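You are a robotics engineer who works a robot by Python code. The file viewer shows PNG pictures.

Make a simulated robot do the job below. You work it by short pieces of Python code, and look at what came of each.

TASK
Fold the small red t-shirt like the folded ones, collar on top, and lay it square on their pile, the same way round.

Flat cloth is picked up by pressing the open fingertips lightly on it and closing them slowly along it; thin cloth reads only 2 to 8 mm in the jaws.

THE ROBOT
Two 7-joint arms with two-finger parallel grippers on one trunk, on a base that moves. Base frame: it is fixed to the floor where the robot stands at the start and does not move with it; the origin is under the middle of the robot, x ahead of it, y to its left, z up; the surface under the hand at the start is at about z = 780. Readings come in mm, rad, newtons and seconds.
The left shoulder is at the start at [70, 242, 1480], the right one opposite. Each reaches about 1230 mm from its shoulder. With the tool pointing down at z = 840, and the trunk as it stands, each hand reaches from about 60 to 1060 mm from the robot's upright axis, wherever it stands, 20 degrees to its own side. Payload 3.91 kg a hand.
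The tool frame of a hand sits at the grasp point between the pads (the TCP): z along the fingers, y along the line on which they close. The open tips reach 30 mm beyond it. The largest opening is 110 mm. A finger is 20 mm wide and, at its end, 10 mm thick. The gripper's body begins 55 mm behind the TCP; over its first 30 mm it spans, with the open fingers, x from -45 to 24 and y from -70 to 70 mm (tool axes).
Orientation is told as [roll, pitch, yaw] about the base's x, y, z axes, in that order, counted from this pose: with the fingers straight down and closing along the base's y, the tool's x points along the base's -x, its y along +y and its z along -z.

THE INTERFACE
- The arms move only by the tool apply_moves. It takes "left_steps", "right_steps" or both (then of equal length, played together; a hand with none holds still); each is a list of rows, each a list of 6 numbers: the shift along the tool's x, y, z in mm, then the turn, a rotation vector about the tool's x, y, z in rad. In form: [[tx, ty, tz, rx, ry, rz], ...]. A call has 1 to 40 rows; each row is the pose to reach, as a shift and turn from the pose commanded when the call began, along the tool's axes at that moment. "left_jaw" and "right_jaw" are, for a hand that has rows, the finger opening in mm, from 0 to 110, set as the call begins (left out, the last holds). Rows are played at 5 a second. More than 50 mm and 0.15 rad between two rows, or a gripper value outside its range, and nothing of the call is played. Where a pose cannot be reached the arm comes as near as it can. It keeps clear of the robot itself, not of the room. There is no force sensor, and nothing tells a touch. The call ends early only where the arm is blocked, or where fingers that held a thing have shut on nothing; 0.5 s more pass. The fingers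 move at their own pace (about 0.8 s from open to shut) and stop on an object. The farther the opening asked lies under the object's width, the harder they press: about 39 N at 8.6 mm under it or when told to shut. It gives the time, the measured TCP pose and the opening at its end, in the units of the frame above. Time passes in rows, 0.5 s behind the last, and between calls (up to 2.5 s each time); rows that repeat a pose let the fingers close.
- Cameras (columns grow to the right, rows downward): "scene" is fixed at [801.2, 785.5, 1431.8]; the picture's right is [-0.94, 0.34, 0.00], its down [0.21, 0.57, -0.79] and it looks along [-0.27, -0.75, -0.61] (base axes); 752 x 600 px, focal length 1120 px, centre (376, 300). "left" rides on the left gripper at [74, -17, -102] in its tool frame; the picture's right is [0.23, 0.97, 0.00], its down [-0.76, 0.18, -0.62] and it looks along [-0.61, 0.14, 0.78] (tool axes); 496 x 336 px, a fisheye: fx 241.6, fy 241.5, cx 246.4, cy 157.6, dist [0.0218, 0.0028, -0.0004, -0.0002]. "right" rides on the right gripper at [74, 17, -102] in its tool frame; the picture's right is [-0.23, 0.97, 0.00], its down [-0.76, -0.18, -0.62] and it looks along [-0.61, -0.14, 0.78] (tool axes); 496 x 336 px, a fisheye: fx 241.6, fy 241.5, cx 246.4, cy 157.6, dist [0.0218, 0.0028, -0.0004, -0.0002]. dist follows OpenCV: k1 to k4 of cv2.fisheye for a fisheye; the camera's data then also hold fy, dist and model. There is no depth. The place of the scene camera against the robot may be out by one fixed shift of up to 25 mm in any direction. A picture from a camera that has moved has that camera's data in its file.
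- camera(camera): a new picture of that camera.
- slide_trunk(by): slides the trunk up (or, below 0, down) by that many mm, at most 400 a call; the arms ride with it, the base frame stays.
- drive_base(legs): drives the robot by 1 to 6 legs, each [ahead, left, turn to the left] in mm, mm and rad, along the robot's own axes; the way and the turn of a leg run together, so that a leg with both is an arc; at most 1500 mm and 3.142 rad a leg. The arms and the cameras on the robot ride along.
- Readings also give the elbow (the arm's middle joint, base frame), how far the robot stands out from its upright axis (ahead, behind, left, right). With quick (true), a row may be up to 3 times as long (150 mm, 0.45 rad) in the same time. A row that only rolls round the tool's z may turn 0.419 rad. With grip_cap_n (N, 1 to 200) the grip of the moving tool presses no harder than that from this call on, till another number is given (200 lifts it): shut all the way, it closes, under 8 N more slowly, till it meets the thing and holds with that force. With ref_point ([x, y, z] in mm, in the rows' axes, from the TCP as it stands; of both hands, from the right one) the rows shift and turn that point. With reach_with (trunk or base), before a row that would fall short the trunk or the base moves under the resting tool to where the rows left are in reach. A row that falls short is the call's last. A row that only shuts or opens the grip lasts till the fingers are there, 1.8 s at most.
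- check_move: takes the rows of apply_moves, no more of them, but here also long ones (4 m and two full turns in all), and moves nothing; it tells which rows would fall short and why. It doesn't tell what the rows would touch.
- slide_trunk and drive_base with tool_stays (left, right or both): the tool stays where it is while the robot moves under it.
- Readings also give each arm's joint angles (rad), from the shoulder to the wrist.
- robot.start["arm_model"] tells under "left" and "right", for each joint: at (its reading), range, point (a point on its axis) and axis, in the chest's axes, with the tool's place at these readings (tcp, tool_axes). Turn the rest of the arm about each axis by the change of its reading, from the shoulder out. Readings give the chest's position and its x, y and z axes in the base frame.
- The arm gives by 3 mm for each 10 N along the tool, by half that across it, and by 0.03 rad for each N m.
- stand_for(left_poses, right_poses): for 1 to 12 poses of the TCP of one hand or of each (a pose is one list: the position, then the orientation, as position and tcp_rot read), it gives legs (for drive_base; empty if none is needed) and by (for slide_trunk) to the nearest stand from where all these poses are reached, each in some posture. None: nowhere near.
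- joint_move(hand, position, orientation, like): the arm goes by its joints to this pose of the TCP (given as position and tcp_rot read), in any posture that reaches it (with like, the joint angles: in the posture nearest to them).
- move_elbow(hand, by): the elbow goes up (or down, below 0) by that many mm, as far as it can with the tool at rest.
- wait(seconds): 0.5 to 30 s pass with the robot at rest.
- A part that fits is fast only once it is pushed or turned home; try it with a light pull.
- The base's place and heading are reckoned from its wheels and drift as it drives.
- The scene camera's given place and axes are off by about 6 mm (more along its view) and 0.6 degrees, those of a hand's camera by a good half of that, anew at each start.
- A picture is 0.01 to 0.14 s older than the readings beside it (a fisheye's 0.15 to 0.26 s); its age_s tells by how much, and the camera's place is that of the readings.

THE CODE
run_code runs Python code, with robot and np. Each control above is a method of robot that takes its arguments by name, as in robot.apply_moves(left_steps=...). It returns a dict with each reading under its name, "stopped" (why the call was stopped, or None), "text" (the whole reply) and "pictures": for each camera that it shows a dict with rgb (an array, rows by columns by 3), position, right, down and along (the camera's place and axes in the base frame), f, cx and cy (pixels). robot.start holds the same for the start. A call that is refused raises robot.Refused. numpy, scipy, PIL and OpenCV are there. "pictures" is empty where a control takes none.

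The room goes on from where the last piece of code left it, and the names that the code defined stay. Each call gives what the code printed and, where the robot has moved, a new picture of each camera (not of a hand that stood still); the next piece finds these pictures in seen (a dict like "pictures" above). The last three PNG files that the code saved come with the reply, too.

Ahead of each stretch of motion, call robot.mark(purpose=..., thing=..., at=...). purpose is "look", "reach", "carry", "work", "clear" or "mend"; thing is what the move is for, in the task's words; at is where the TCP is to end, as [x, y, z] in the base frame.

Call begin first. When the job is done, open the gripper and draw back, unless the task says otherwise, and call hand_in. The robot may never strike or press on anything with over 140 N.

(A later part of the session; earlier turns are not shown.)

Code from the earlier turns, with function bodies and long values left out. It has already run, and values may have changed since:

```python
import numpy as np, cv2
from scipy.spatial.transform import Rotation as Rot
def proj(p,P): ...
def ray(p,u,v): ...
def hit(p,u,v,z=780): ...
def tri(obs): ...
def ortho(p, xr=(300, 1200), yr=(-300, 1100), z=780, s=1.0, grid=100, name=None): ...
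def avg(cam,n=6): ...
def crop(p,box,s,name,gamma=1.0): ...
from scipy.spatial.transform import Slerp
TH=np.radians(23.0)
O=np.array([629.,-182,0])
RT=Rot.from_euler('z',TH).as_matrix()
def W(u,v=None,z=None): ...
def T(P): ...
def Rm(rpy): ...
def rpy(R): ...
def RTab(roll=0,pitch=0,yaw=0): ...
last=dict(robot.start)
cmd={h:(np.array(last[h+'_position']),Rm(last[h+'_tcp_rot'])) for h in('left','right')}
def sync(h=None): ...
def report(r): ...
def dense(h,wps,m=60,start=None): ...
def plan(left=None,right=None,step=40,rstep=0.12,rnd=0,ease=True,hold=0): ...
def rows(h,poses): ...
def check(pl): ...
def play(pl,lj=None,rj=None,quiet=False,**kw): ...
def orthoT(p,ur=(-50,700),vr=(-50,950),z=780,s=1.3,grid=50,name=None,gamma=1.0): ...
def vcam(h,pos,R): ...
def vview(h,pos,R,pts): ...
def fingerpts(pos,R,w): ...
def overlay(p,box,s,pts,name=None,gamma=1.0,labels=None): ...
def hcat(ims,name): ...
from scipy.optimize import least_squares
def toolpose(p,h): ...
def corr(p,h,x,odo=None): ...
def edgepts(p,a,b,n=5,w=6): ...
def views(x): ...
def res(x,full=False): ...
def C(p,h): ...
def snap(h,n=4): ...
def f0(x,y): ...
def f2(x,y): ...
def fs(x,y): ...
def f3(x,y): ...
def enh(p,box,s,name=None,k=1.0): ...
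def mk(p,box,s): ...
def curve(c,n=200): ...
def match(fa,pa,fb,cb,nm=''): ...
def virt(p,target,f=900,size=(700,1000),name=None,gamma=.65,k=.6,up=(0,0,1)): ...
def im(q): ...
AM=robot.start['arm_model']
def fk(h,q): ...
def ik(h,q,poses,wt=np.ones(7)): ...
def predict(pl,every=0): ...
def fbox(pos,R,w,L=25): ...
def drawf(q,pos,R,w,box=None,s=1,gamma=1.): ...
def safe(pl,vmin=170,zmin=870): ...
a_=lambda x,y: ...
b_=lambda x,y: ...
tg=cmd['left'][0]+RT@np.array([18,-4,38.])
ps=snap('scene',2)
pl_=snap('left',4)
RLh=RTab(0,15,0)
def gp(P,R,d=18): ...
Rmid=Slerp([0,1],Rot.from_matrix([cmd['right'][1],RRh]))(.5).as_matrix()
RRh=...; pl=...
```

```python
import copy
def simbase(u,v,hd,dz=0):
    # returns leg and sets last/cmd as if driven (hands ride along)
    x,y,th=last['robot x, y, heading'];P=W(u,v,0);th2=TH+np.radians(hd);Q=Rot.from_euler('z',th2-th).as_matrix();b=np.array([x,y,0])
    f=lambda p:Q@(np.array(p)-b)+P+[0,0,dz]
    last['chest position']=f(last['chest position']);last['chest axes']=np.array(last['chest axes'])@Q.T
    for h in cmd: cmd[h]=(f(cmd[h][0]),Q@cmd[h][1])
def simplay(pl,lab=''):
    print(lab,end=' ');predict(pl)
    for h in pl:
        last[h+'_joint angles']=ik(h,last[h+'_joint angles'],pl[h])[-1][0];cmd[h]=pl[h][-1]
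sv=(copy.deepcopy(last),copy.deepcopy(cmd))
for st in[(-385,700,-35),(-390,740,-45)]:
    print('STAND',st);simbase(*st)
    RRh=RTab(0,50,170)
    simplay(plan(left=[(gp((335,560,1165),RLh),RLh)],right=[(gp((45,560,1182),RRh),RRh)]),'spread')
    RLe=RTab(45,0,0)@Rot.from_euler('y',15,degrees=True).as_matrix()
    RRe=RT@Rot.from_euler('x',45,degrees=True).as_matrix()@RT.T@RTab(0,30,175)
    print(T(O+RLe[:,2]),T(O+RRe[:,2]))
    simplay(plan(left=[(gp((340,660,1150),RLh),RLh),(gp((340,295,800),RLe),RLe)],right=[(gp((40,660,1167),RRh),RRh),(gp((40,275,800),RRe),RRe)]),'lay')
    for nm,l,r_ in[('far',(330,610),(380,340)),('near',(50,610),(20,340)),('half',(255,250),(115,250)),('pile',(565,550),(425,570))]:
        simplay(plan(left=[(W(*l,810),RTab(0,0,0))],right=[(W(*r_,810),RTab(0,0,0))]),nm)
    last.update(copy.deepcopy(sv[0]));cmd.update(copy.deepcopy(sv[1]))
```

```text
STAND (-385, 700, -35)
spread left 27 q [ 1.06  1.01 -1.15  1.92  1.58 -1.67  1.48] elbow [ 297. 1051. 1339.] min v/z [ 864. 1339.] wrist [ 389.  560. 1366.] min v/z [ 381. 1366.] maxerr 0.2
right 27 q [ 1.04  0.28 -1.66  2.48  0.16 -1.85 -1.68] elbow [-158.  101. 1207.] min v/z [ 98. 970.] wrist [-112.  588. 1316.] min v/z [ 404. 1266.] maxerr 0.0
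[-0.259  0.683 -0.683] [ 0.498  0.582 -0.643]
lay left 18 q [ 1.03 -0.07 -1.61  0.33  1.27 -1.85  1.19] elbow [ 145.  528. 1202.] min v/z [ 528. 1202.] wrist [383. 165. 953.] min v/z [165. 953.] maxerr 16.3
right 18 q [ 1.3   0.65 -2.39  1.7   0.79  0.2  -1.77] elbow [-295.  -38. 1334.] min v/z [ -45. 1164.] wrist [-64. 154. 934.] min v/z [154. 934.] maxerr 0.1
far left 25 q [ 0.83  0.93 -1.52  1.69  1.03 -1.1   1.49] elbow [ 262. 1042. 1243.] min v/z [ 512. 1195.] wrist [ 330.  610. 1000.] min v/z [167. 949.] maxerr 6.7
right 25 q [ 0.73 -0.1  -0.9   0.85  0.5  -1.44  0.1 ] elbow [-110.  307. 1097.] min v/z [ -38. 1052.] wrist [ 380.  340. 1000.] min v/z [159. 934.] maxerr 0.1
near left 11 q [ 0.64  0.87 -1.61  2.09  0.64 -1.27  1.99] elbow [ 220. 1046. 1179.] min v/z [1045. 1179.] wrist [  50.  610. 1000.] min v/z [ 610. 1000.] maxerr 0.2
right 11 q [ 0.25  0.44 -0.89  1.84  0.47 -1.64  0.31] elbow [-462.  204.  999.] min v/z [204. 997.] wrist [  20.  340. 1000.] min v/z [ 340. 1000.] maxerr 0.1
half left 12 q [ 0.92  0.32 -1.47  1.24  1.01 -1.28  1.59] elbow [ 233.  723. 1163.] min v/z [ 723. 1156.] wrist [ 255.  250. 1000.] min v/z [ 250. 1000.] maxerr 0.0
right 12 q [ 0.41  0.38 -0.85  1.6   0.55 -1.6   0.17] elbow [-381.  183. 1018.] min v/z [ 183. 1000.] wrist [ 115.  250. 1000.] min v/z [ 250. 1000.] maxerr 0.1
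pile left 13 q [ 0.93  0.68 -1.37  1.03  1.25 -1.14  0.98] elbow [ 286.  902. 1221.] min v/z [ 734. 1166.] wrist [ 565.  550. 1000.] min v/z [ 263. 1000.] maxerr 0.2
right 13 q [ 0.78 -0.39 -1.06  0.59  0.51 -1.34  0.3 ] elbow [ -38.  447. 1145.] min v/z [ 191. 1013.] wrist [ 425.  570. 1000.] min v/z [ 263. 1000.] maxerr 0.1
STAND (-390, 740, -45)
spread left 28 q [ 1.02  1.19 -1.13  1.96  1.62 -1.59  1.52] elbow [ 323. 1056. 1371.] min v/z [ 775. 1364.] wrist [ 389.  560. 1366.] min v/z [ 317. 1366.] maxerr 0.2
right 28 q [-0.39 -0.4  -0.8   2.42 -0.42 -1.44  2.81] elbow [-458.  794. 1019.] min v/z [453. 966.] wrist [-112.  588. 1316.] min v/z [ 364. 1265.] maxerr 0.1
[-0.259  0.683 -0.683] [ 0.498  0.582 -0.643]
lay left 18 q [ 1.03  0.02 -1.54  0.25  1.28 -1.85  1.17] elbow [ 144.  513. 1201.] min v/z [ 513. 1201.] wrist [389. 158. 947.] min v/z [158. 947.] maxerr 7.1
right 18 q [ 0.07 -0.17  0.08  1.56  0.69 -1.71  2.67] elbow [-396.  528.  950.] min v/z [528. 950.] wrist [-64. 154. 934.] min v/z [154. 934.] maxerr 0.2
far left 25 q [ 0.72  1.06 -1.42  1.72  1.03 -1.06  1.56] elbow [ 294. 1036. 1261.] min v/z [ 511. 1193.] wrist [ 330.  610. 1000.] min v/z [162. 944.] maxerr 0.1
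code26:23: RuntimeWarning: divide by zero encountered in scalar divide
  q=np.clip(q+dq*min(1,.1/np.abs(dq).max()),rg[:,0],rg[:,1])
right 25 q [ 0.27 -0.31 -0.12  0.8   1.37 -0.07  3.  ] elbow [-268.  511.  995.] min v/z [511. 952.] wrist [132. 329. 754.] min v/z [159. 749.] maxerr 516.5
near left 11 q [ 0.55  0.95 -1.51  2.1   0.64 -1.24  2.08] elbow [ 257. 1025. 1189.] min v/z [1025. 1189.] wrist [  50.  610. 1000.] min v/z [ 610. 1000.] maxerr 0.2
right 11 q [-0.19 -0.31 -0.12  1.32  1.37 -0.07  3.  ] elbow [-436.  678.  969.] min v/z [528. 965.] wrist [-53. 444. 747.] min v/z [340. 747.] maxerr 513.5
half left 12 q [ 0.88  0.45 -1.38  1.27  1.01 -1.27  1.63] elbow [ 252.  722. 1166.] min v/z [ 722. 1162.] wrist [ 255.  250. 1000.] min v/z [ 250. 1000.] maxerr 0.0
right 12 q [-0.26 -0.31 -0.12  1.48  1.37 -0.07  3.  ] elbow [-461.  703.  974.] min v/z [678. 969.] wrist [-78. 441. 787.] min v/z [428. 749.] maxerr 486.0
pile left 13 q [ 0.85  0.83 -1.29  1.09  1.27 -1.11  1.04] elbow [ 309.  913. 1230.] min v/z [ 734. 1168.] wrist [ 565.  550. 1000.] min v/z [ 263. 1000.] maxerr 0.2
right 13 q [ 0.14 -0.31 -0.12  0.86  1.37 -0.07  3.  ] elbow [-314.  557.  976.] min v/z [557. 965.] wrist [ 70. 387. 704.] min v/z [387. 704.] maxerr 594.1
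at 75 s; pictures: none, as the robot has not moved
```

```python
def ikfit(h,P,R,q0,ev=None,wr=1.0):
    rg=np.array(AM[h]['range'])
    def f(q):
        p,Q,pts,_=fk(h,q);return np.r_[(p-P),200*wr*Rot.from_matrix(R@Q.T).as_rotvec(),(T(pts[3])[1]-ev)*.02 if ev is not None else 0,.05*(q-q0)]
    s=least_squares(f,np.clip(q0,rg[:,0]+.03,rg[:,1]-.03),bounds=(rg[:,0]+.02,rg[:,1]-.02));q=s.x;p,Q,pts,_=fk(h,q)
    return q,np.round(T(pts[3])),round(np.linalg.norm(p-P),1),round(np.degrees(Rot.from_matrix(R@Q.T).magnitude()),1)
def rollU(deg,R): return RT@Rot.from_euler('x',deg,degrees=True).as_matrix()@RT.T@R
for st in[(-385,680,-30),(-385,700,-23)]:
    print('STAND',st);simbase(*st)
    for yaw,pit in[(170,40),(160,40),(150,35)]:
        RRh=RTab(0,pit,yaw)
        o=ikfit('right',gp((50,560,1182),RRh),RRh,np.array([.2,0,-.5,2.2,0,-1.7,-2.7]),ev=420);print(yaw,pit,o)
        s2=(copy.deepcopy(last),copy.deepcopy(cmd))
        last['right_joint angles']=o[0];cmd['right']=(gp((50,560,1182),RRh),RRh)
        RRe=rollU(35,RTab(0,25,yaw))
        simplay(plan(right=[(gp((45,650,1167),RRh),RRh),(gp((45,275,800),RRe),RRe)]),'   lay')
        last.update(s2[0]);cmd.update(s2[1])
    RLe=rollU(35,RTab(0,5,0))
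    simplay(plan(left=[(gp((335,560,1165),RLh),RLh),(gp((340,650,1150),RLh),RLh),(gp((340,295,800),RLe),RLe)]),'   lay')
    last.update(copy.deepcopy(sv[0]));cmd.update(copy.deepcopy(sv[1]))
```

```text
STAND (-385, 680, -30)
170 40 (array([ 0.132, -0.019, -0.961,  2.467, -0.323, -1.956, -2.719]), array([-343.,  420.,  947.]), np.float64(0.0), np.float64(0.0))
   lay right 17 q [-0.02  0.48 -0.42  1.81  0.97 -1.17 -2.98] elbow [-540.  214.  992.] min v/z [214. 938.] wrist [-42. 179. 963.] min v/z [179. 963.] maxerr 0.0
160 40 (array([ 0.097, -0.073, -0.98 ,  2.437, -0.497, -1.987, -2.66 ]), array([-345.,  455.,  947.]), np.float64(0.0), np.float64(0.0))
   lay right 17 q [-0.07  0.34 -0.29  1.83  0.8  -1.31 -2.87] elbow [-530.  283.  965.] min v/z [283. 938.] wrist [-38. 192. 972.] min v/z [192. 972.] maxerr 0.0
150 35 (array([-0.051, -0.252, -0.907,  2.391, -0.728, -1.987, -2.764]), array([-365.,  574.,  963.]), np.float64(0.1), np.float64(0.1))
   lay right 17 q [-0.12  0.05 -0.05  1.85  0.53 -1.53 -2.93] elbow [-479.  424.  939.] min v/z [424. 939.] wrist [-31. 203. 980.] min v/z [203. 980.] maxerr 0.0
   lay left 23 q [ 1.02 -0.01 -1.57  0.62  1.11 -1.73  1.27] elbow [ 175.  584. 1195.] min v/z [ 584. 1195.] wrist [358. 176. 970.] min v/z [176. 970.] maxerr 0.2
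STAND (-385, 700, -23)
170 40 (array([ 0.097, -0.002, -0.835,  2.493, -0.37 , -1.987, -2.753]), array([-330.,  442.,  944.]), np.float64(14.0), np.float64(2.5))
   lay right 17 q [-0.14  0.51 -0.25  1.84  1.   -1.16 -3.  ] elbow [-539.  219. 1003.] min v/z [219. 950.] wrist [-42. 179. 963.] min v/z [179. 963.] maxerr 11.0
160 40 (array([ 0.047, -0.052, -0.848,  2.493, -0.537, -1.987, -2.706]), array([-345.,  478.,  943.]), np.float64(3.9), np.float64(0.8))
   lay right 17 q [-0.17  0.35 -0.12  1.87  0.83 -1.31 -2.9 ] elbow [-527.  296.  971.] min v/z [296. 939.] wrist [-38. 192. 972.] min v/z [192. 972.] maxerr 0.1
150 35 (array([-0.068, -0.234, -0.779,  2.461, -0.742, -1.987, -2.797]), array([-362.,  588.,  959.]), np.float64(0.1), np.float64(0.1))
   lay right 17 q [-0.16  0.06  0.09  1.88  0.57 -1.53 -2.94] elbow [-475.  432.  941.] min v/z [432. 941.] wrist [-31. 203. 980.] min v/z [203. 980.] maxerr 0.1
   lay left 23 q [ 1.02 -0.28 -1.63  0.29  1.09 -1.66  1.12] elbow [ 103.  554. 1208.] min v/z [ 554. 1208.] wrist [355. 190. 976.] min v/z [190. 976.] maxerr 13.4
at 75 s; pictures: none, as the robot has not moved
```

```python
RR1=RTab(0,55,168);P1_=gp((105,505,1190),RR1)
qt,el,e1,e2=ikfit('right',P1_,RR1,np.array([.2,0,-.5,2.2,0,-1.5,-2.7]),ev=440);print(qt,el,e1,e2)
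q0=np.array(last['right_joint angles']);Lg=cmd['left'][0]+18*cmd['left'][1][:,2]
for t in np.linspace(0,1,7):
    p,Q,pts,_=fk('right',q0+(qt-q0)*t);print(np.round(T(p)),'z',np.round(RT.T@Q[:,2],2),'x',np.round(RT.T@Q[:,0],2),'elbow',np.round(T(pts[3])),'grip dist',round(np.linalg.norm(p+18*Q[:,2]-Lg)),'cam-leftcam',round(np.linalg.norm(p+Q@[74,17,-102]-cmd['left'][0]-cmd['left'][1]@[74,-17,-102])))
last['right_joint angles']=qt;cmd['right']=(P1_,RR1)
simbase(-420,675,-34)
RRh=RTab(0,52,162);RLh=RTab(0,15,0)
simplay(plan(left=[(gp((335,570,1165),RLh),RLh)],right=[(gp((50,570,1182),RRh),RRh)]),'spread')
RLe=rollU(35,RTab(0,8,0));RRe=rollU(35,RTab(0,28,160))
simplay(plan(left=[(gp((342,650,1140),RLh),RLh),(gp((342,295,800),RLe),RLe)],right=[(gp((42,650,1157),RRh),RRh),(gp((42,275,800),RRe),RRe)]),'lay')
last.update(copy.deepcopy(sv[0]));cmd.update(copy.deepcopy(sv[1]))
```

```text
[ 0.15  -0.089 -0.665  2.264 -0.373 -1.542 -2.824] [-399.  440.  953.] 0.0 0.0
[ 210.  513. 1176.] z [ 0.86  0.15 -0.49] x [-0.49 -0.09 -0.87] elbow [-345.  410.  969.] grip dist 161 cam-leftcam 237
[ 192.  514. 1178.] z [ 0.85  0.1  -0.52] x [-0.38 -0.55 -0.74] elbow [-354.  415.  966.] grip dist 168 cam-leftcam 233
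[ 173.  515. 1181.] z [ 0.84  0.05 -0.53] x [-0.21 -0.89 -0.41] elbow [-363.  420.  963.] grip dist 176 cam-leftcam 216
[ 153.  514. 1185.] z [ 0.84 -0.01 -0.55] x [ 0.   -1.    0.01] elbow [-372.  425.  960.] grip dist 185 cam-leftcam 190
[ 133.  513. 1190.] z [ 0.83 -0.06 -0.56] x [ 0.22 -0.88  0.43] elbow [-381.  430.  958.] grip dist 196 cam-leftcam 162
[ 112.  511. 1195.] z [ 0.82 -0.12 -0.57] x [ 0.42 -0.56  0.72] elbow [-390.  435.  955.] grip dist 209 cam-leftcam 142
[  91.  508. 1200.] z [ 0.8  -0.17 -0.57] x [ 0.56 -0.12  0.82] elbow [-399.  440.  953.] grip dist 224 cam-leftcam 140
spread left 8 q [ 1.07  1.04 -1.15  1.87  1.59 -1.67  1.39] elbow [ 253. 1051. 1348.] min v/z [ 864. 1348.] wrist [ 389.  570. 1366.] min v/z [ 379. 1366.] maxerr 0.0
right 8 q [-0.03 -0.13 -1.01  2.36 -0.63 -1.64 -2.77] elbow [-434.  513.  947.] min v/z [435. 947.] wrist [-106.  621. 1310.] min v/z [ 474. 1309.] maxerr 0.0
lay left 17 q [ 1.03  0.05 -1.54  0.54  1.16 -1.73  1.2 ] elbow [ 154.  564. 1200.] min v/z [ 564. 1200.] wrist [371. 177. 969.] min v/z [177. 969.] maxerr 0.1
right 17 q [-0.01  0.25 -0.34  1.77  0.73 -1.31 -2.9 ] elbow [-537.  311.  952.] min v/z [311. 939.] wrist [-50. 197. 969.] min v/z [197. 969.] maxerr 0.1
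at 75 s; pictures: none, as the robot has not moved
```

```python
RL1=RTab(0,-10,10)
robot.mark(purpose='work',thing='the small red t-shirt: spread it between the hands',at=P1_.tolist())
pl=plan(left=[(gp((335,510,1255),RL1),RL1)],step=25,rstep=.1);safe(pl)
play(pl,grip_cap_n=200,quiet=True)
r=robot.joint_move(hand='right',position=[float(x) for x in P1_],orientation=[float(x) for x in rpy(RR1)],like=[float(x) for x in qt])
cmd['right']=(P1_,RR1);report(r)
```

```text
left 5 q [ 1.29  0.67 -1.22  1.73  1.2  -1.77  1.54] elbow [ 180.  981. 1368.] min v/z [ 981. 1368.] wrist [ 299.  504. 1460.] min v/z [ 489. 1460.] maxerr 0.0
5 rows: every row is in reach
t=83.0 stopped=None
 left: T[ 331.2  507.7 1273.6] rpyT[ -0.3 -10.3  10.1] w=2.5 err=[-0.7 -1.8  0.9] elbowT[ 179.  987. 1371.] q=[ 1.29  0.68 -1.22  1.77  1.2  -1.78  1.57]
 right: T[  90.4  508.3 1200.8] rpyT[ -0.2  54.8 167.6] w=2.5 err=[-0.2  0.2  0.5] elbowT[-196.   65. 1239.] q=[ 1.07  0.44 -1.49  2.29  0.15 -1.7  -1.7 ]
at 83 s; pictures: scene, right, left
```

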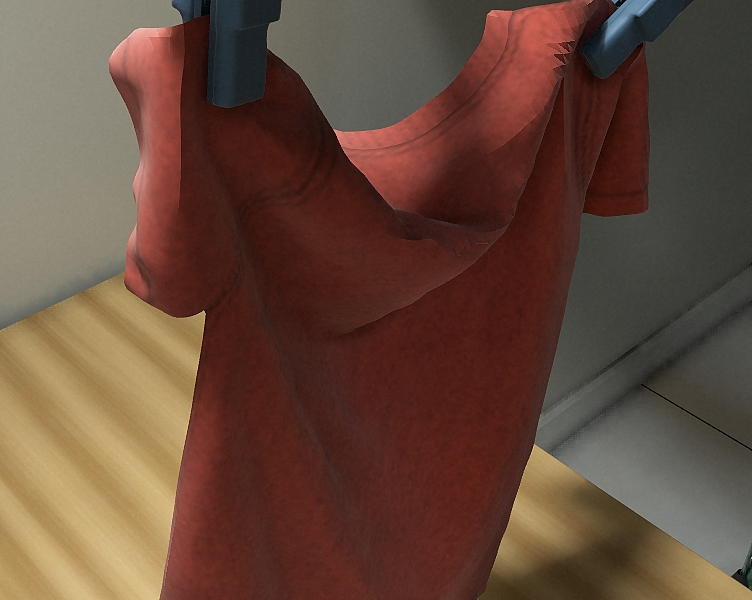

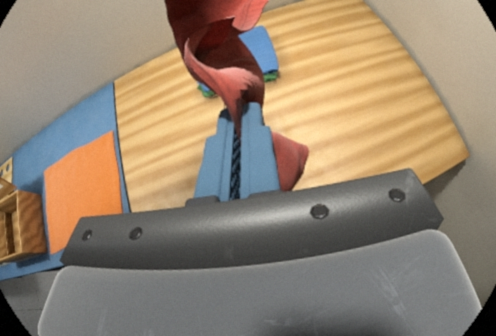

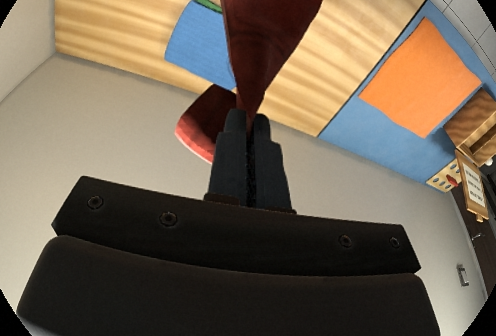

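```python
print(r['text'][-420:])
robot.mark(purpose='mend',thing='right elbow: bring it in, away from the wall',at=list(last['right_position']))
r=robot.move_elbow(hand='right',by=-280)
report(r);print(r['text'][-120:])
```

```text
right_tcp_rot: [-0.003, 0.957, -2.957]
right_gripper_width: 2.5
right_joint angles: [1.066, 0.44, -1.492, 2.29, 0.152, -1.702, -1.705]
right_elbow: [423.0, -199.0, 1239.0]
trunk travel left (down, up): [-925.0, 15.0]
robot x, y, heading: [-93.0, 241.4, -0.002]
stands out: [870.0, 270.0, 650.0, 520.0]
chest position: [-76.0, 242.3, 1479.2]
chest axes: [[0.9999, 0.0, -0.01], [0.0, 1.0, -0.0013], [0.01, 0.0013, 0.9999]]
t=86.0 stopped=None
 left: T[ 331.3  507.4 1273.5] rpyT[ -0.2 -10.3  10.1] w=2.5 err=[-0.6 -2.1  0.8] elbowT[ 179.  983. 1370.] q=[ 1.29  0.67 -1.22  1.76  1.2  -1.78  1.56]
 right: T[  90.8  508.1 1200.1] rpyT[  0.2  54.9 168. ] w=2.5 err=[ 0.2  0.1 -0.2] elbowT[-381.  368.  961.] q=[ 0.24  0.03 -0.75  2.29 -0.32 -1.61 -2.68]
chest position: [-78.5, 244.2, 1479.3]
chest axes: [[1.0, 0.0, -0.0083], [-0.0001, 1.0, -0.0026], [0.0083, 0.0026, 1.0]]
at 86 s; pictures: scene
```

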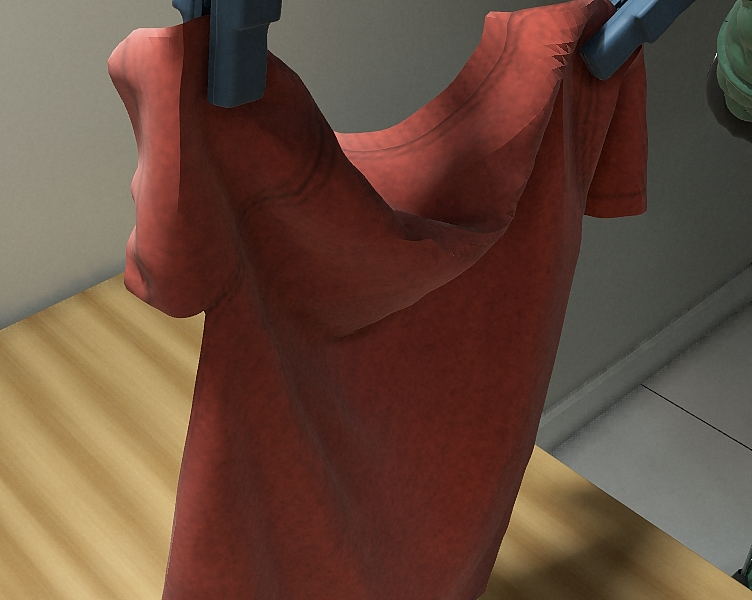

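```python
d=RT@np.array([79,8,0.])
robot.mark(purpose='carry',thing='the small red t-shirt, to the free part of the table',at=W(310,350,1273).tolist())
r=robot.drive_base(legs=[[float(d[0]),float(d[1]),-0.19]])
for k,v in r.items():
    if k not in('pictures','text'): last[k]=v
sync();report(r);print(last['robot x, y, heading'],T(np.r_[last['robot x, y, heading'][:2],0]))
```

```text
t=87.9 stopped=None
 left: T[ 367.1  353.8 1272. ] rpyT[ -0.2 -10.2  -0.6] w=2.5 err=[0. 0. 0.] elbowT[ 305.  850. 1370.] q=[ 1.29  0.67 -1.22  1.76  1.2  -1.78  1.57]
 right: T[ 131.1  399.7 1199.6] rpyT[  0.1  54.8 157.3] w=2.5 err=[0. 0. 0.] elbowT[-361.  351.  961.] q=[ 0.24  0.03 -0.75  2.29 -0.32 -1.61 -2.68]
[-20.9, 268.4, -0.187] [-422.251  668.532    0.   ]
at 88 s; pictures: scene, right, left
```

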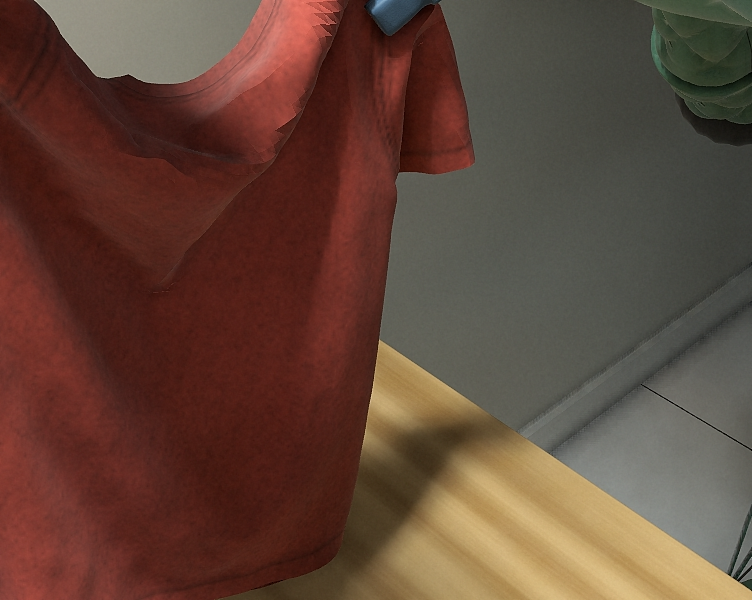

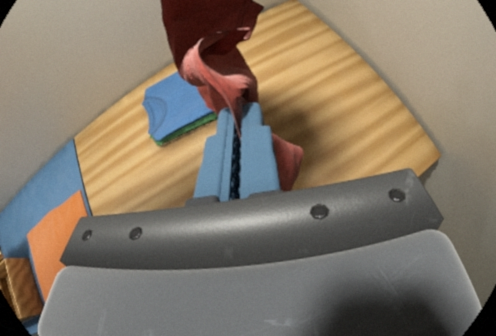

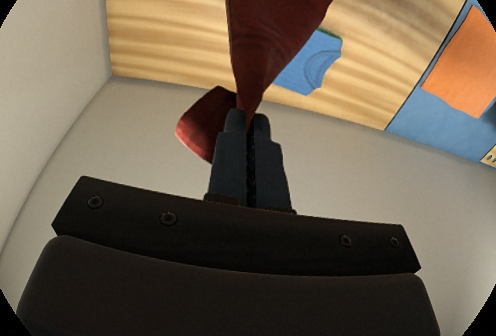

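```python
ps=snap('scene',1)
d=ray(ps,335,558);print([np.round(T(ps['position']+d*t)) for t in(720,760,800,840)])
RRh=RTab(0,48,163);RLh=RTab(0,15,0)
robot.mark(purpose='work',thing='the small red t-shirt: spread it between the hands',at=gp((342,460,1185),RLh).tolist())
pl=plan(left=[(gp((342,460,1185),RLh),RLh)],right=[(gp((43,460,1203),RRh),RRh)],step=22,rstep=.1,hold=1)
safe(pl,vmin=250)
r=play(pl)
```

```text
[array([249., 458., 874.]), array([233., 438., 843.]), array([216., 419., 813.]), array([200., 399., 782.])]
left 8 q [ 1.12  0.83 -1.13  1.74  1.55 -1.75  1.46] elbow [ 283.  944. 1325.] min v/z [ 855. 1325.] wrist [ 396.  460. 1386.] min v/z [ 363. 1386.] maxerr 0.2
right 8 q [ 0.17  0.02 -0.85  2.46 -0.31 -1.82 -2.74] elbow [-389.  379.  949.] min v/z [351. 949.] wrist [-105.  505. 1342.] min v/z [ 464. 1312.] maxerr 0.1
8 rows: every row is in reach
t=92.4 stopped=None
 left: T[ 344.9  460.1 1203.1] rpyT[-0.  15.  -0.2] w=2.5 err=[-1.8  0.1  0.7] elbowT[ 282.  947. 1325.] q=[ 1.12  0.83 -1.12  1.77  1.55 -1.76  1.48]
 right: T[  28.9  463.9 1215.4] rpyT[ -0.3  48.1 162.6] w=2.5 err=[-1.3 -0.   0.4] elbowT[-394.  378.  950.] q=[ 0.16  0.03 -0.85  2.48 -0.31 -1.83 -2.73]
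at 92 s; pictures: scene, right, left
```

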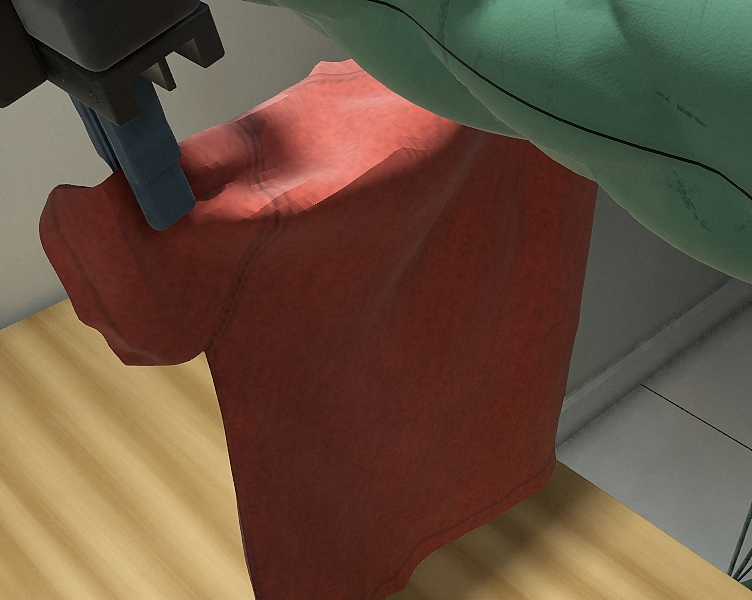

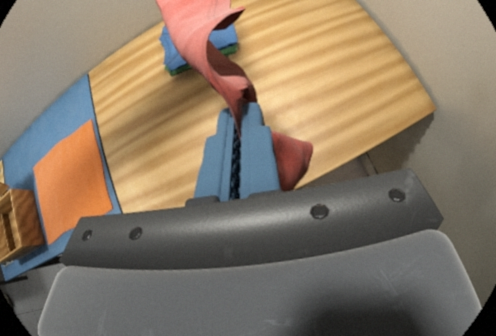

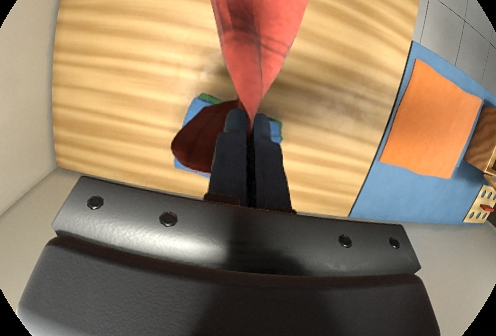

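```python
ps=snap('scene',2);pr=snap('right',3)
def hitv(p,x,y,v):
    o=T(p['position']);d=ray(p,x,y)@RT;return o+d*(v-o[1])/d[1]
for n,xy in{'near hem':(555,462),'hem':(540,493),'hem2':(440,548),'hem3':(385,598),'far side':(253,598),'far side2':(232,450),'far armpit':(207,350),'near side':(597,185),'cuff':(125,363),'cuff top':(40,220),'junction':(255,120)}.items():
    print(n,np.round(hitv(ps,*xy,462)),np.round(hitv(ps,*xy,480)))
X,e=tri([(ps,400,152),(pr,212,32)]);print(T(X),e)
hcat([enh(ps,(0,0,752,600),1.6),crop(pr,(130,0,350,200),4,None,.8)],'a.png')
```

```text
near hem [ 29. 462. 807.] [ 56. 480. 840.]
hem [ 44. 462. 784.] [ 70. 480. 817.]
hem2 [156. 462. 811.] [176. 480. 843.]
hem3 [210. 462. 803.] [227. 480. 836.]
far side [316. 462. 898.] [328. 480. 926.]
far side2 [ 319.  462. 1021.] [ 330.  480. 1042.]
far armpit [ 326.  462. 1092.] [ 338.  480. 1109.]
near side [  24.  462. 1054.] [  51.  480. 1073.]
cuff [ 369.  462. 1109.] [ 378.  480. 1125.]
cuff top [ 393.  462. 1195.] [ 401.  480. 1207.]
junction [ 288.  462. 1198.] [ 302.  480. 1210.]
[ 182.076  445.612 1132.348] [2.025666420366052, 2.025666420365994]
at 94 s; pictures: none, as the robot has not moved
```

View /workdir/runs/start0/a.png

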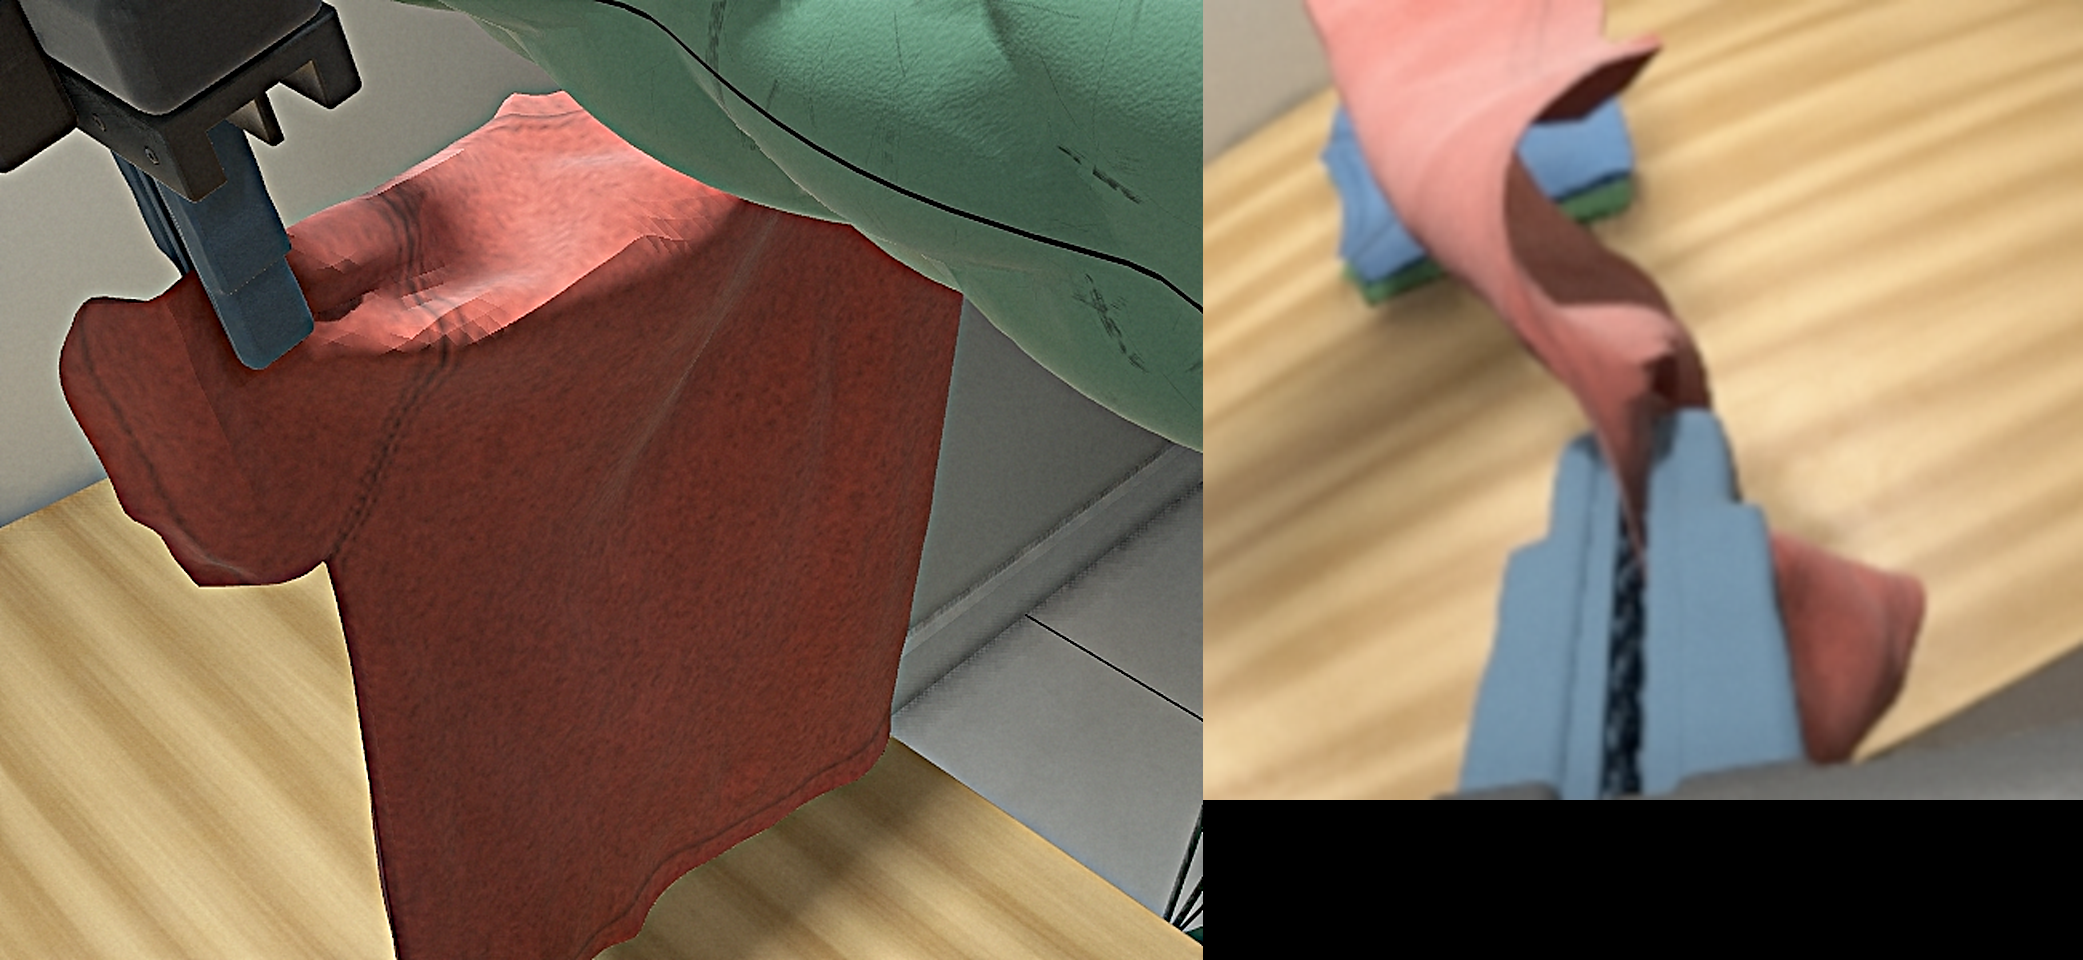

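```python
RRa=RTab(0,50,160);RRb=rollU(8,RTab(0,38,160));RLb=rollU(8,RTab(0,15,0))
RLe=rollU(22,RTab(0,12,0));RRe=rollU(22,RTab(0,28,160))
robot.mark(purpose='work',thing='the small red t-shirt: lay it flat, face down',at=gp((340,280,797),RLe).tolist())
p1=plan(left=[(gp((340,680,1172),RLh),RLh)],right=[(gp((29,680,1188),RRa),RRa)],step=28)
p2=None
s2=dict(cmd)
for h in p1: cmd[h]=p1[h][-1]
p2=plan(left=[(gp((340,470,950),RLb),RLb)],right=[(gp((29,468,964),RRb),RRb)],step=24)
cmd.update(s2)
pl={h:p1[h]+p2[h] for h in p1}
safe(pl,vmin=300)
r=play(pl)
```

```text
left 23 q [ 0.94  0.73 -1.26  1.53  1.34 -1.62  1.35] elbow [ 252.  914. 1238.] min v/z [ 914. 1238.] wrist [ 394.  442. 1149.] min v/z [ 442. 1149.] maxerr 0.2
right 23 q [-0.01  0.22 -0.84  2.21 -0.14 -1.47 -2.47] elbow [-532.  341.  945.] min v/z [341. 938.] wrist [ -91.  488. 1132.] min v/z [ 488. 1132.] maxerr 0.2
23 rows: every row is in reach
time: 97.5
left_position: [766.9, 376.8, 1203.3]
left_tcp_rot: [0.0, 0.262, 0.398]
left_gripper_width: 2.5
left_joint angles: [1.119, 0.838, -1.115, 1.775, 1.553, -1.758, 1.478]
left_elbow: [516.0, 802.0, 1325.0]
right_position: [473.1, 257.9, 1214.4]
right_tcp_rot: [-0.005, 0.839, -3.044]
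right_gripper_width: 2.5
right_joint angles: [0.972, 0.389, -1.464, 2.484, 0.211, -1.883, -1.756]
right_elbow: [393.0, -229.0, 1193.0]
left joints allow a turn about the tool's z of: [4.363, -1.571]
right joints allow a turn about the tool's z of: [2.967, -2.618]
trunk travel left (down, up): [-924.0, 16.0]
robot x, y, heading: [-21.0, 268.4, -0.187]
stands out: [850.0, 270.0, 720.0, 500.0]
chest position: [-3.9, 271.7, 1478.9]
chest axes: [[0.9822, -0.1875, -0.0091], [0.1875, 0.9823, -0.0022], [0.0093, 0.0004, 1.0]]
stopped in row 1 (right hand): the arm was blocked; the commanded pose is now the measured one
t=97.5 stopped=stopped in row 1 (right hand): the arm was blocked; the commanded pose is now the measured one
 left: T[ 345.3  460.5 1203.3] rpyT[-0.  15.  -0.2] w=2.5 err=[  0.6  -7.1 236.1] elbowT[ 280.  950. 1325.] q=[ 1.12  0.84 -1.12  1.78  1.55 -1.76  1.48]
 right: T[  28.4  465.8 1214.4] rpyT[ -0.3  48.1 162.6] w=2.5 err=[  9.8  -3.9 235.8] elbowT[-236.   49. 1193.] q=[ 0.97  0.39 -1.46  2.48  0.21 -1.88 -1.76]
Traceback (most recent call last):
  File "code58", line 13, in <module>
    r=play(pl)
  File "code4", line 75, in play
    print(r['text']);report(r);sync();raise RuntimeError('stopped')
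                                      ^^^^^^^^^^^^^^^^^^^^^^^^^^^^^
RuntimeError: stopped
at 98 s; pictures: scene
```

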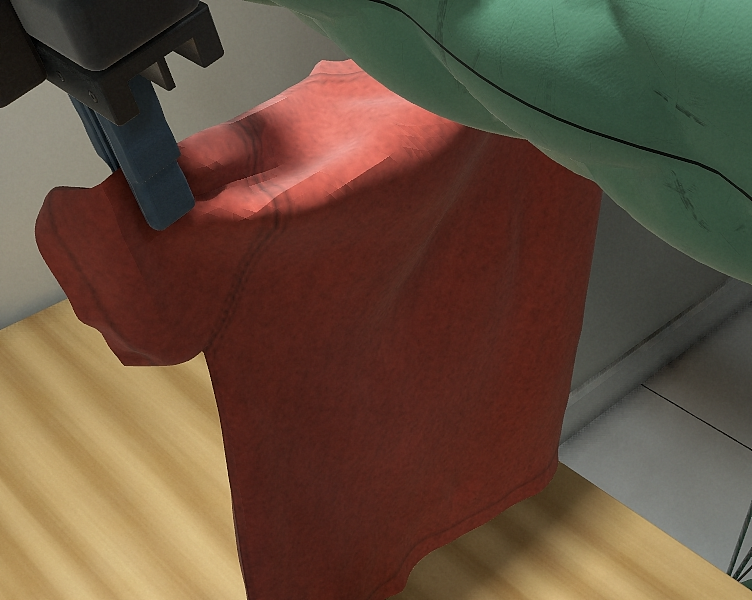

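```python
def worst(h,poses):
    q=last[h+'_joint angles'];_,_,pts,_=fk(h,q);S=pts[1];a=np.linalg.norm(pts[3]-S);b=np.linalg.norm(pts[5]-pts[3]);m=1e9
    for P,R in poses:
        Wr=P-190*R[:,2];d=np.linalg.norm(Wr-S);n=(Wr-S)/d;x=(a*a-b*b+d*d)/(2*d);rad=np.sqrt(max(a*a-x*x,0));nv=(n@RT)[1]
        m=min(m,T(S+n*x)[1]-rad*np.sqrt(1-nv*nv))
    return m
def safe(pl,vmin=110,zmin=860):
    predict(pl)
    for h in pl:
        o=ik(h,last[h+'_joint angles'],pl[h]);E=np.array([x[1] for x in o]);Wr=np.array([x[2] for x in o])
        if h=='right':
            w=worst(h,pl[h]);print('worst-case right elbow v',round(w));assert w>vmin,'elbow could reach wall'
        assert Wr[:,1].min()>75 and Wr[:,0].max()<590,'wrist near wall'
        assert Wr[:,2].min()>zmin-10 and E[:,2].min()>zmin,'low'
    r=check(pl);assert 'every row is in reach' in r['text']
th=last['robot x, y, heading'][2];d=Rot.from_euler('z',-th).as_matrix()@RT@np.array([0,222,0.])
robot.mark(purpose='carry',thing='the small red t-shirt, to the free part of the table, with the right elbow away from the wall',at=W(345,682,1203).tolist())
r=robot.drive_base(legs=[[float(d[0]),float(d[1]),0]])
for k,v in r.items():
    if k not in('pictures','text'): last[k]=v
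sync();report(r);print(last['robot x, y, heading'],T(np.r_[last['robot x, y, heading'][:2],0]))
```

```text
t=99.9 stopped=None
 left: T[ 347.7  685.8 1203.5] rpyT[-0.2 15.  -0.1] w=2.5 err=[0. 0. 0.] elbowT[ 282. 1173. 1325.] q=[ 1.12  0.84 -1.12  1.78  1.55 -1.76  1.48]
 right: T[  31.2  689.7 1215.4] rpyT[  0.   48.2 162.9] w=2.5 err=[0. 0. 0.] elbowT[-231.  271. 1193.] q=[ 0.97  0.39 -1.46  2.48  0.21 -1.89 -1.76]
[-101.6, 472.6, -0.188] [-416.748  888.031    0.   ]
at 100 s; pictures: scene, right, left
```

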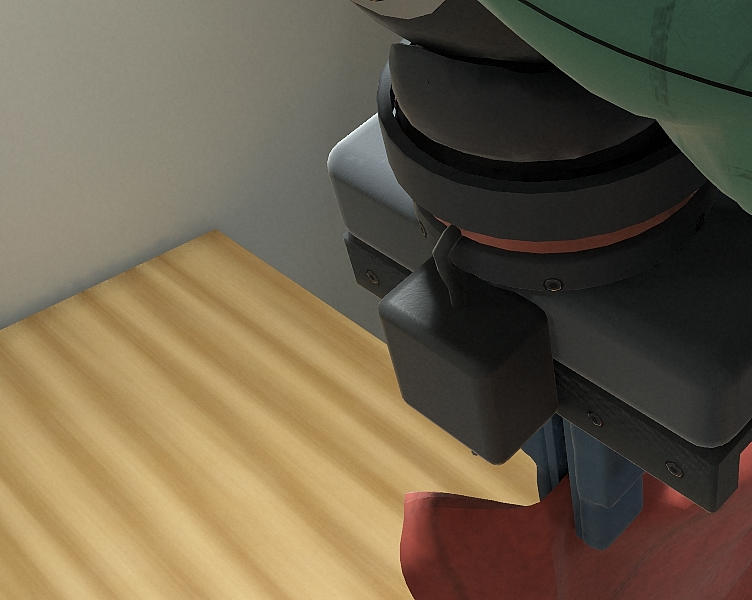

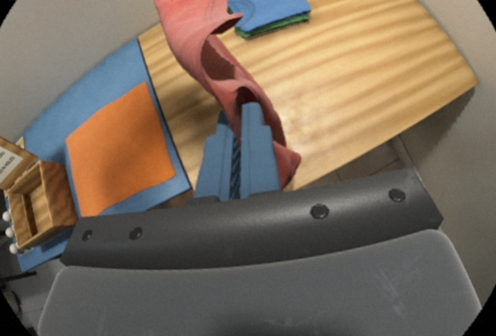

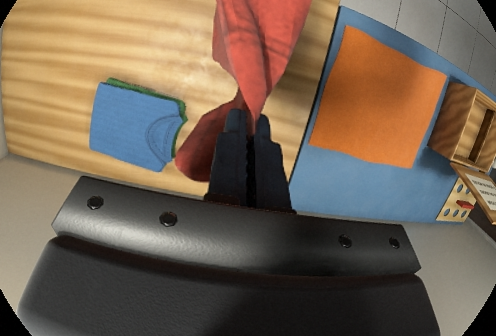

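```python
pile_l=snap('left',6)
orthoT(pile_l,ur=(330,680),vr=(300,650),z=805,s=3,grid=50,name='a.png')
RLa=RTab(0,6,0);RRa=RTab(0,42,166);RRb=rollU(8,RTab(0,34,168));RLb=rollU(8,RTab(0,12,0))
RLe=rollU(22,RTab(0,12,0));RRe=rollU(22,RTab(0,28,170))
robot.mark(purpose='work',thing='the small red t-shirt: lay it flat, face down',at=gp((335,430,797),RLe).tolist())
p1=plan(left=[(gp((352,820,1170),RLa),RLa)],right=[(gp((41,820,1186),RRa),RRa)],step=26)
s2=dict(cmd)
for h in p1: cmd[h]=p1[h][-1]
p2=plan(left=[(gp((338,500,835),RLb),RLb),(gp((335,445,818),RLe),RLe)],right=[(gp((27,488,842),RRb),RRb),(gp((24,428,820),RRe),RRe)],step=24,rnd=.25)
cmd.update(s2)
pl={h:p1[h]+p2[h] for h in p1}
safe(pl)
```

```text
left 31 q [ 1.04  0.01 -1.41  0.52  1.2  -1.62  1.16] elbow [ 152.  767. 1209.] min v/z [ 767. 1189.] wrist [ 378.  369. 1007.] min v/z [ 369. 1007.] maxerr 0.1
right 31 q [ 1.04  0.83 -1.88  1.83  0.81 -0.48 -2.12] elbow [-426.  151. 1271.] min v/z [ 151. 1161.] wrist [-72. 375. 997.] min v/z [375. 997.] maxerr 0.2
worst-case right elbow v 142
31 rows: every row is in reach
at 103 s; pictures: scene, a.png
```

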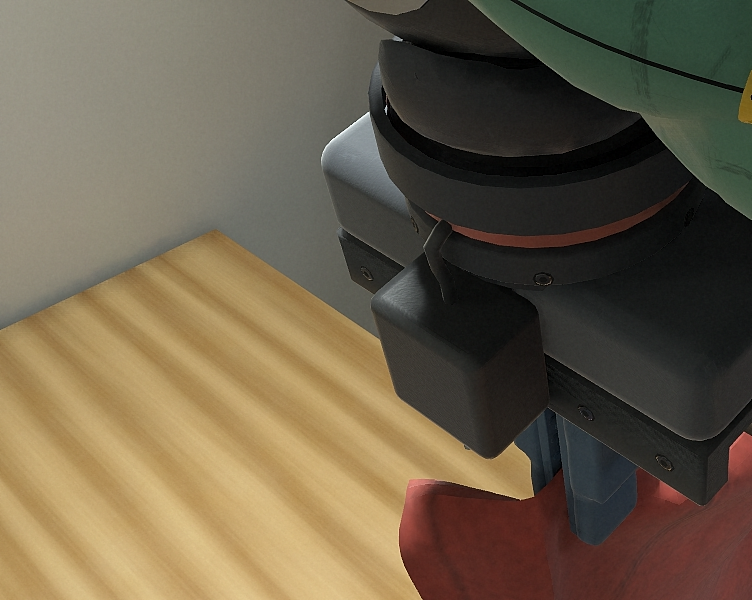

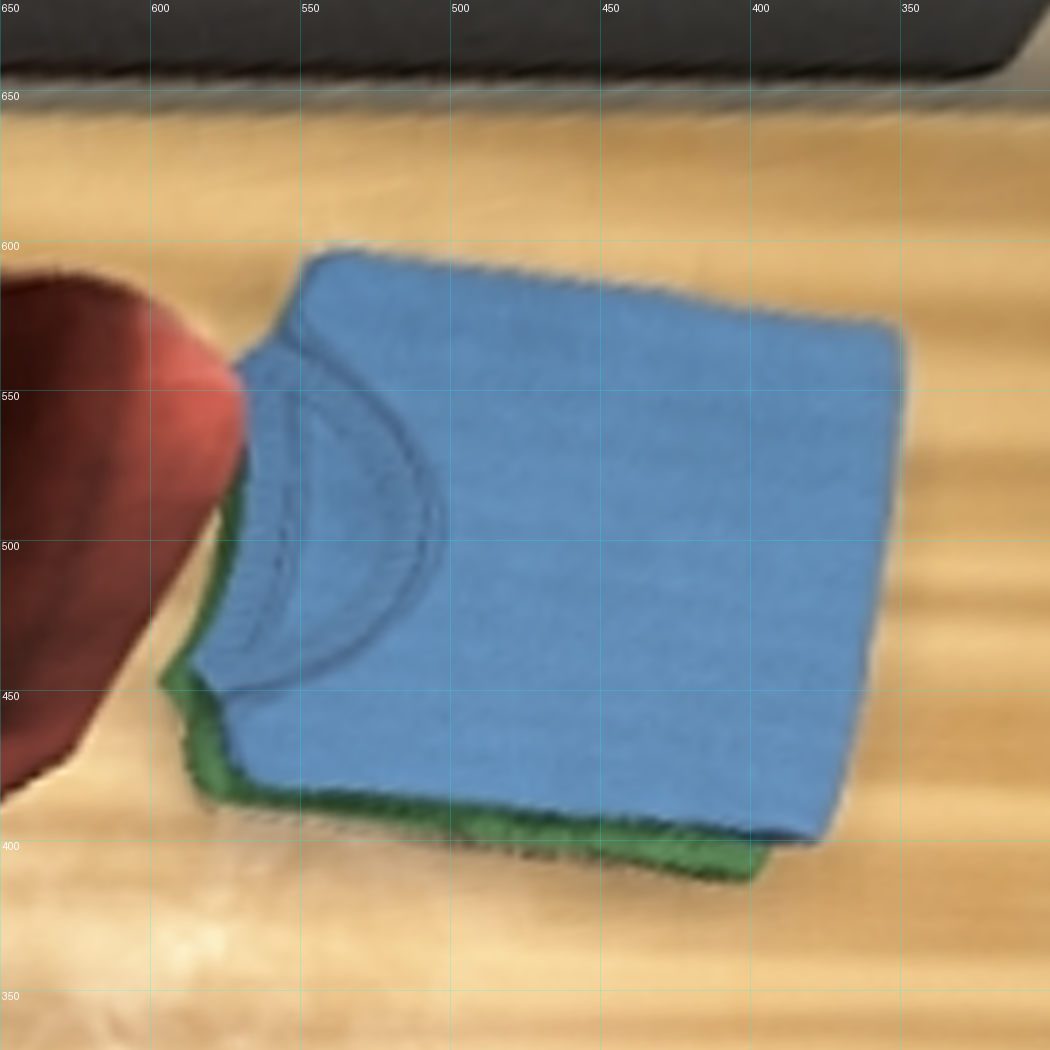

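```python
r=play(pl)
```

```text
t=110.8 stopped=None
 left: T[337.9 434.5 833.3] rpyT[22.6 11.   4.6] w=2.5 err=[-0.8 -3.9 -1. ] elbowT[ 160.  786. 1205.] q=[ 1.02  0.05 -1.38  0.61  1.17 -1.64  1.21]
 right: T[ 15.8 420.3 834. ] rpyT[-23.9  22.2 159.8] w=2.5 err=[ 0.1 -3.1 -1.3] elbowT[-450.  157. 1255.] q=[ 0.96  0.86 -1.78  1.85  0.82 -0.52 -2.19]
at 111 s; pictures: scene, right, left
```

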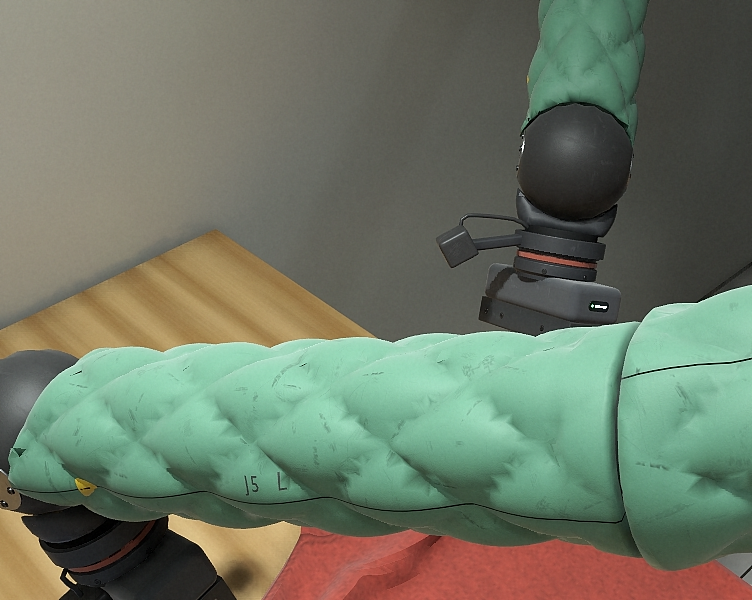

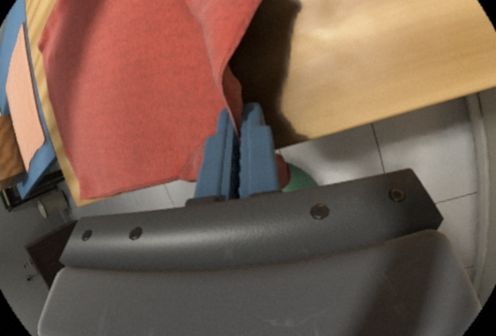

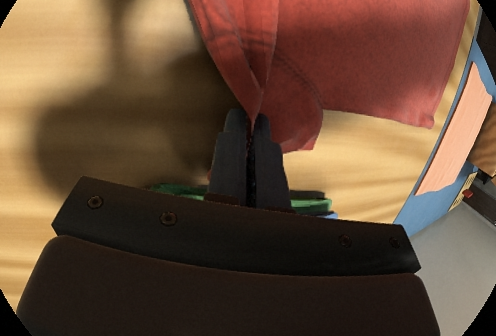

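```python
report(last)
ps=snap('scene',1);pr=snap('right',4);pl_=snap('left',4)
hcat([orthoT(pl_,ur=(-80,480),vr=(300,920),z=783,s=1.4),orthoT(pr,ur=(-80,480),vr=(300,920),z=783,s=1.4)],'lay_a.png')
hcat([crop(pl_,(120,0,400,200),3.4,None,.75),crop(pr,(120,0,400,200),3.4,None,.75)],'lay_b.png')
```

```text
t=110.8 stopped=None
 left: T[337.9 434.5 833.3] rpyT[22.6 11.   4.6] w=2.5 err=[-0.8 -3.9 -1. ] elbowT[ 160.  786. 1205.] q=[ 1.02  0.05 -1.38  0.61  1.17 -1.64  1.21]
 right: T[ 15.8 420.3 834. ] rpyT[-23.9  22.2 159.8] w=2.5 err=[ 0.1 -3.1 -1.3] elbowT[-450.  157. 1255.] q=[ 0.96  0.86 -1.78  1.85  0.82 -0.52 -2.19]
at 111 s; pictures: lay_a.png, lay_b.png
```

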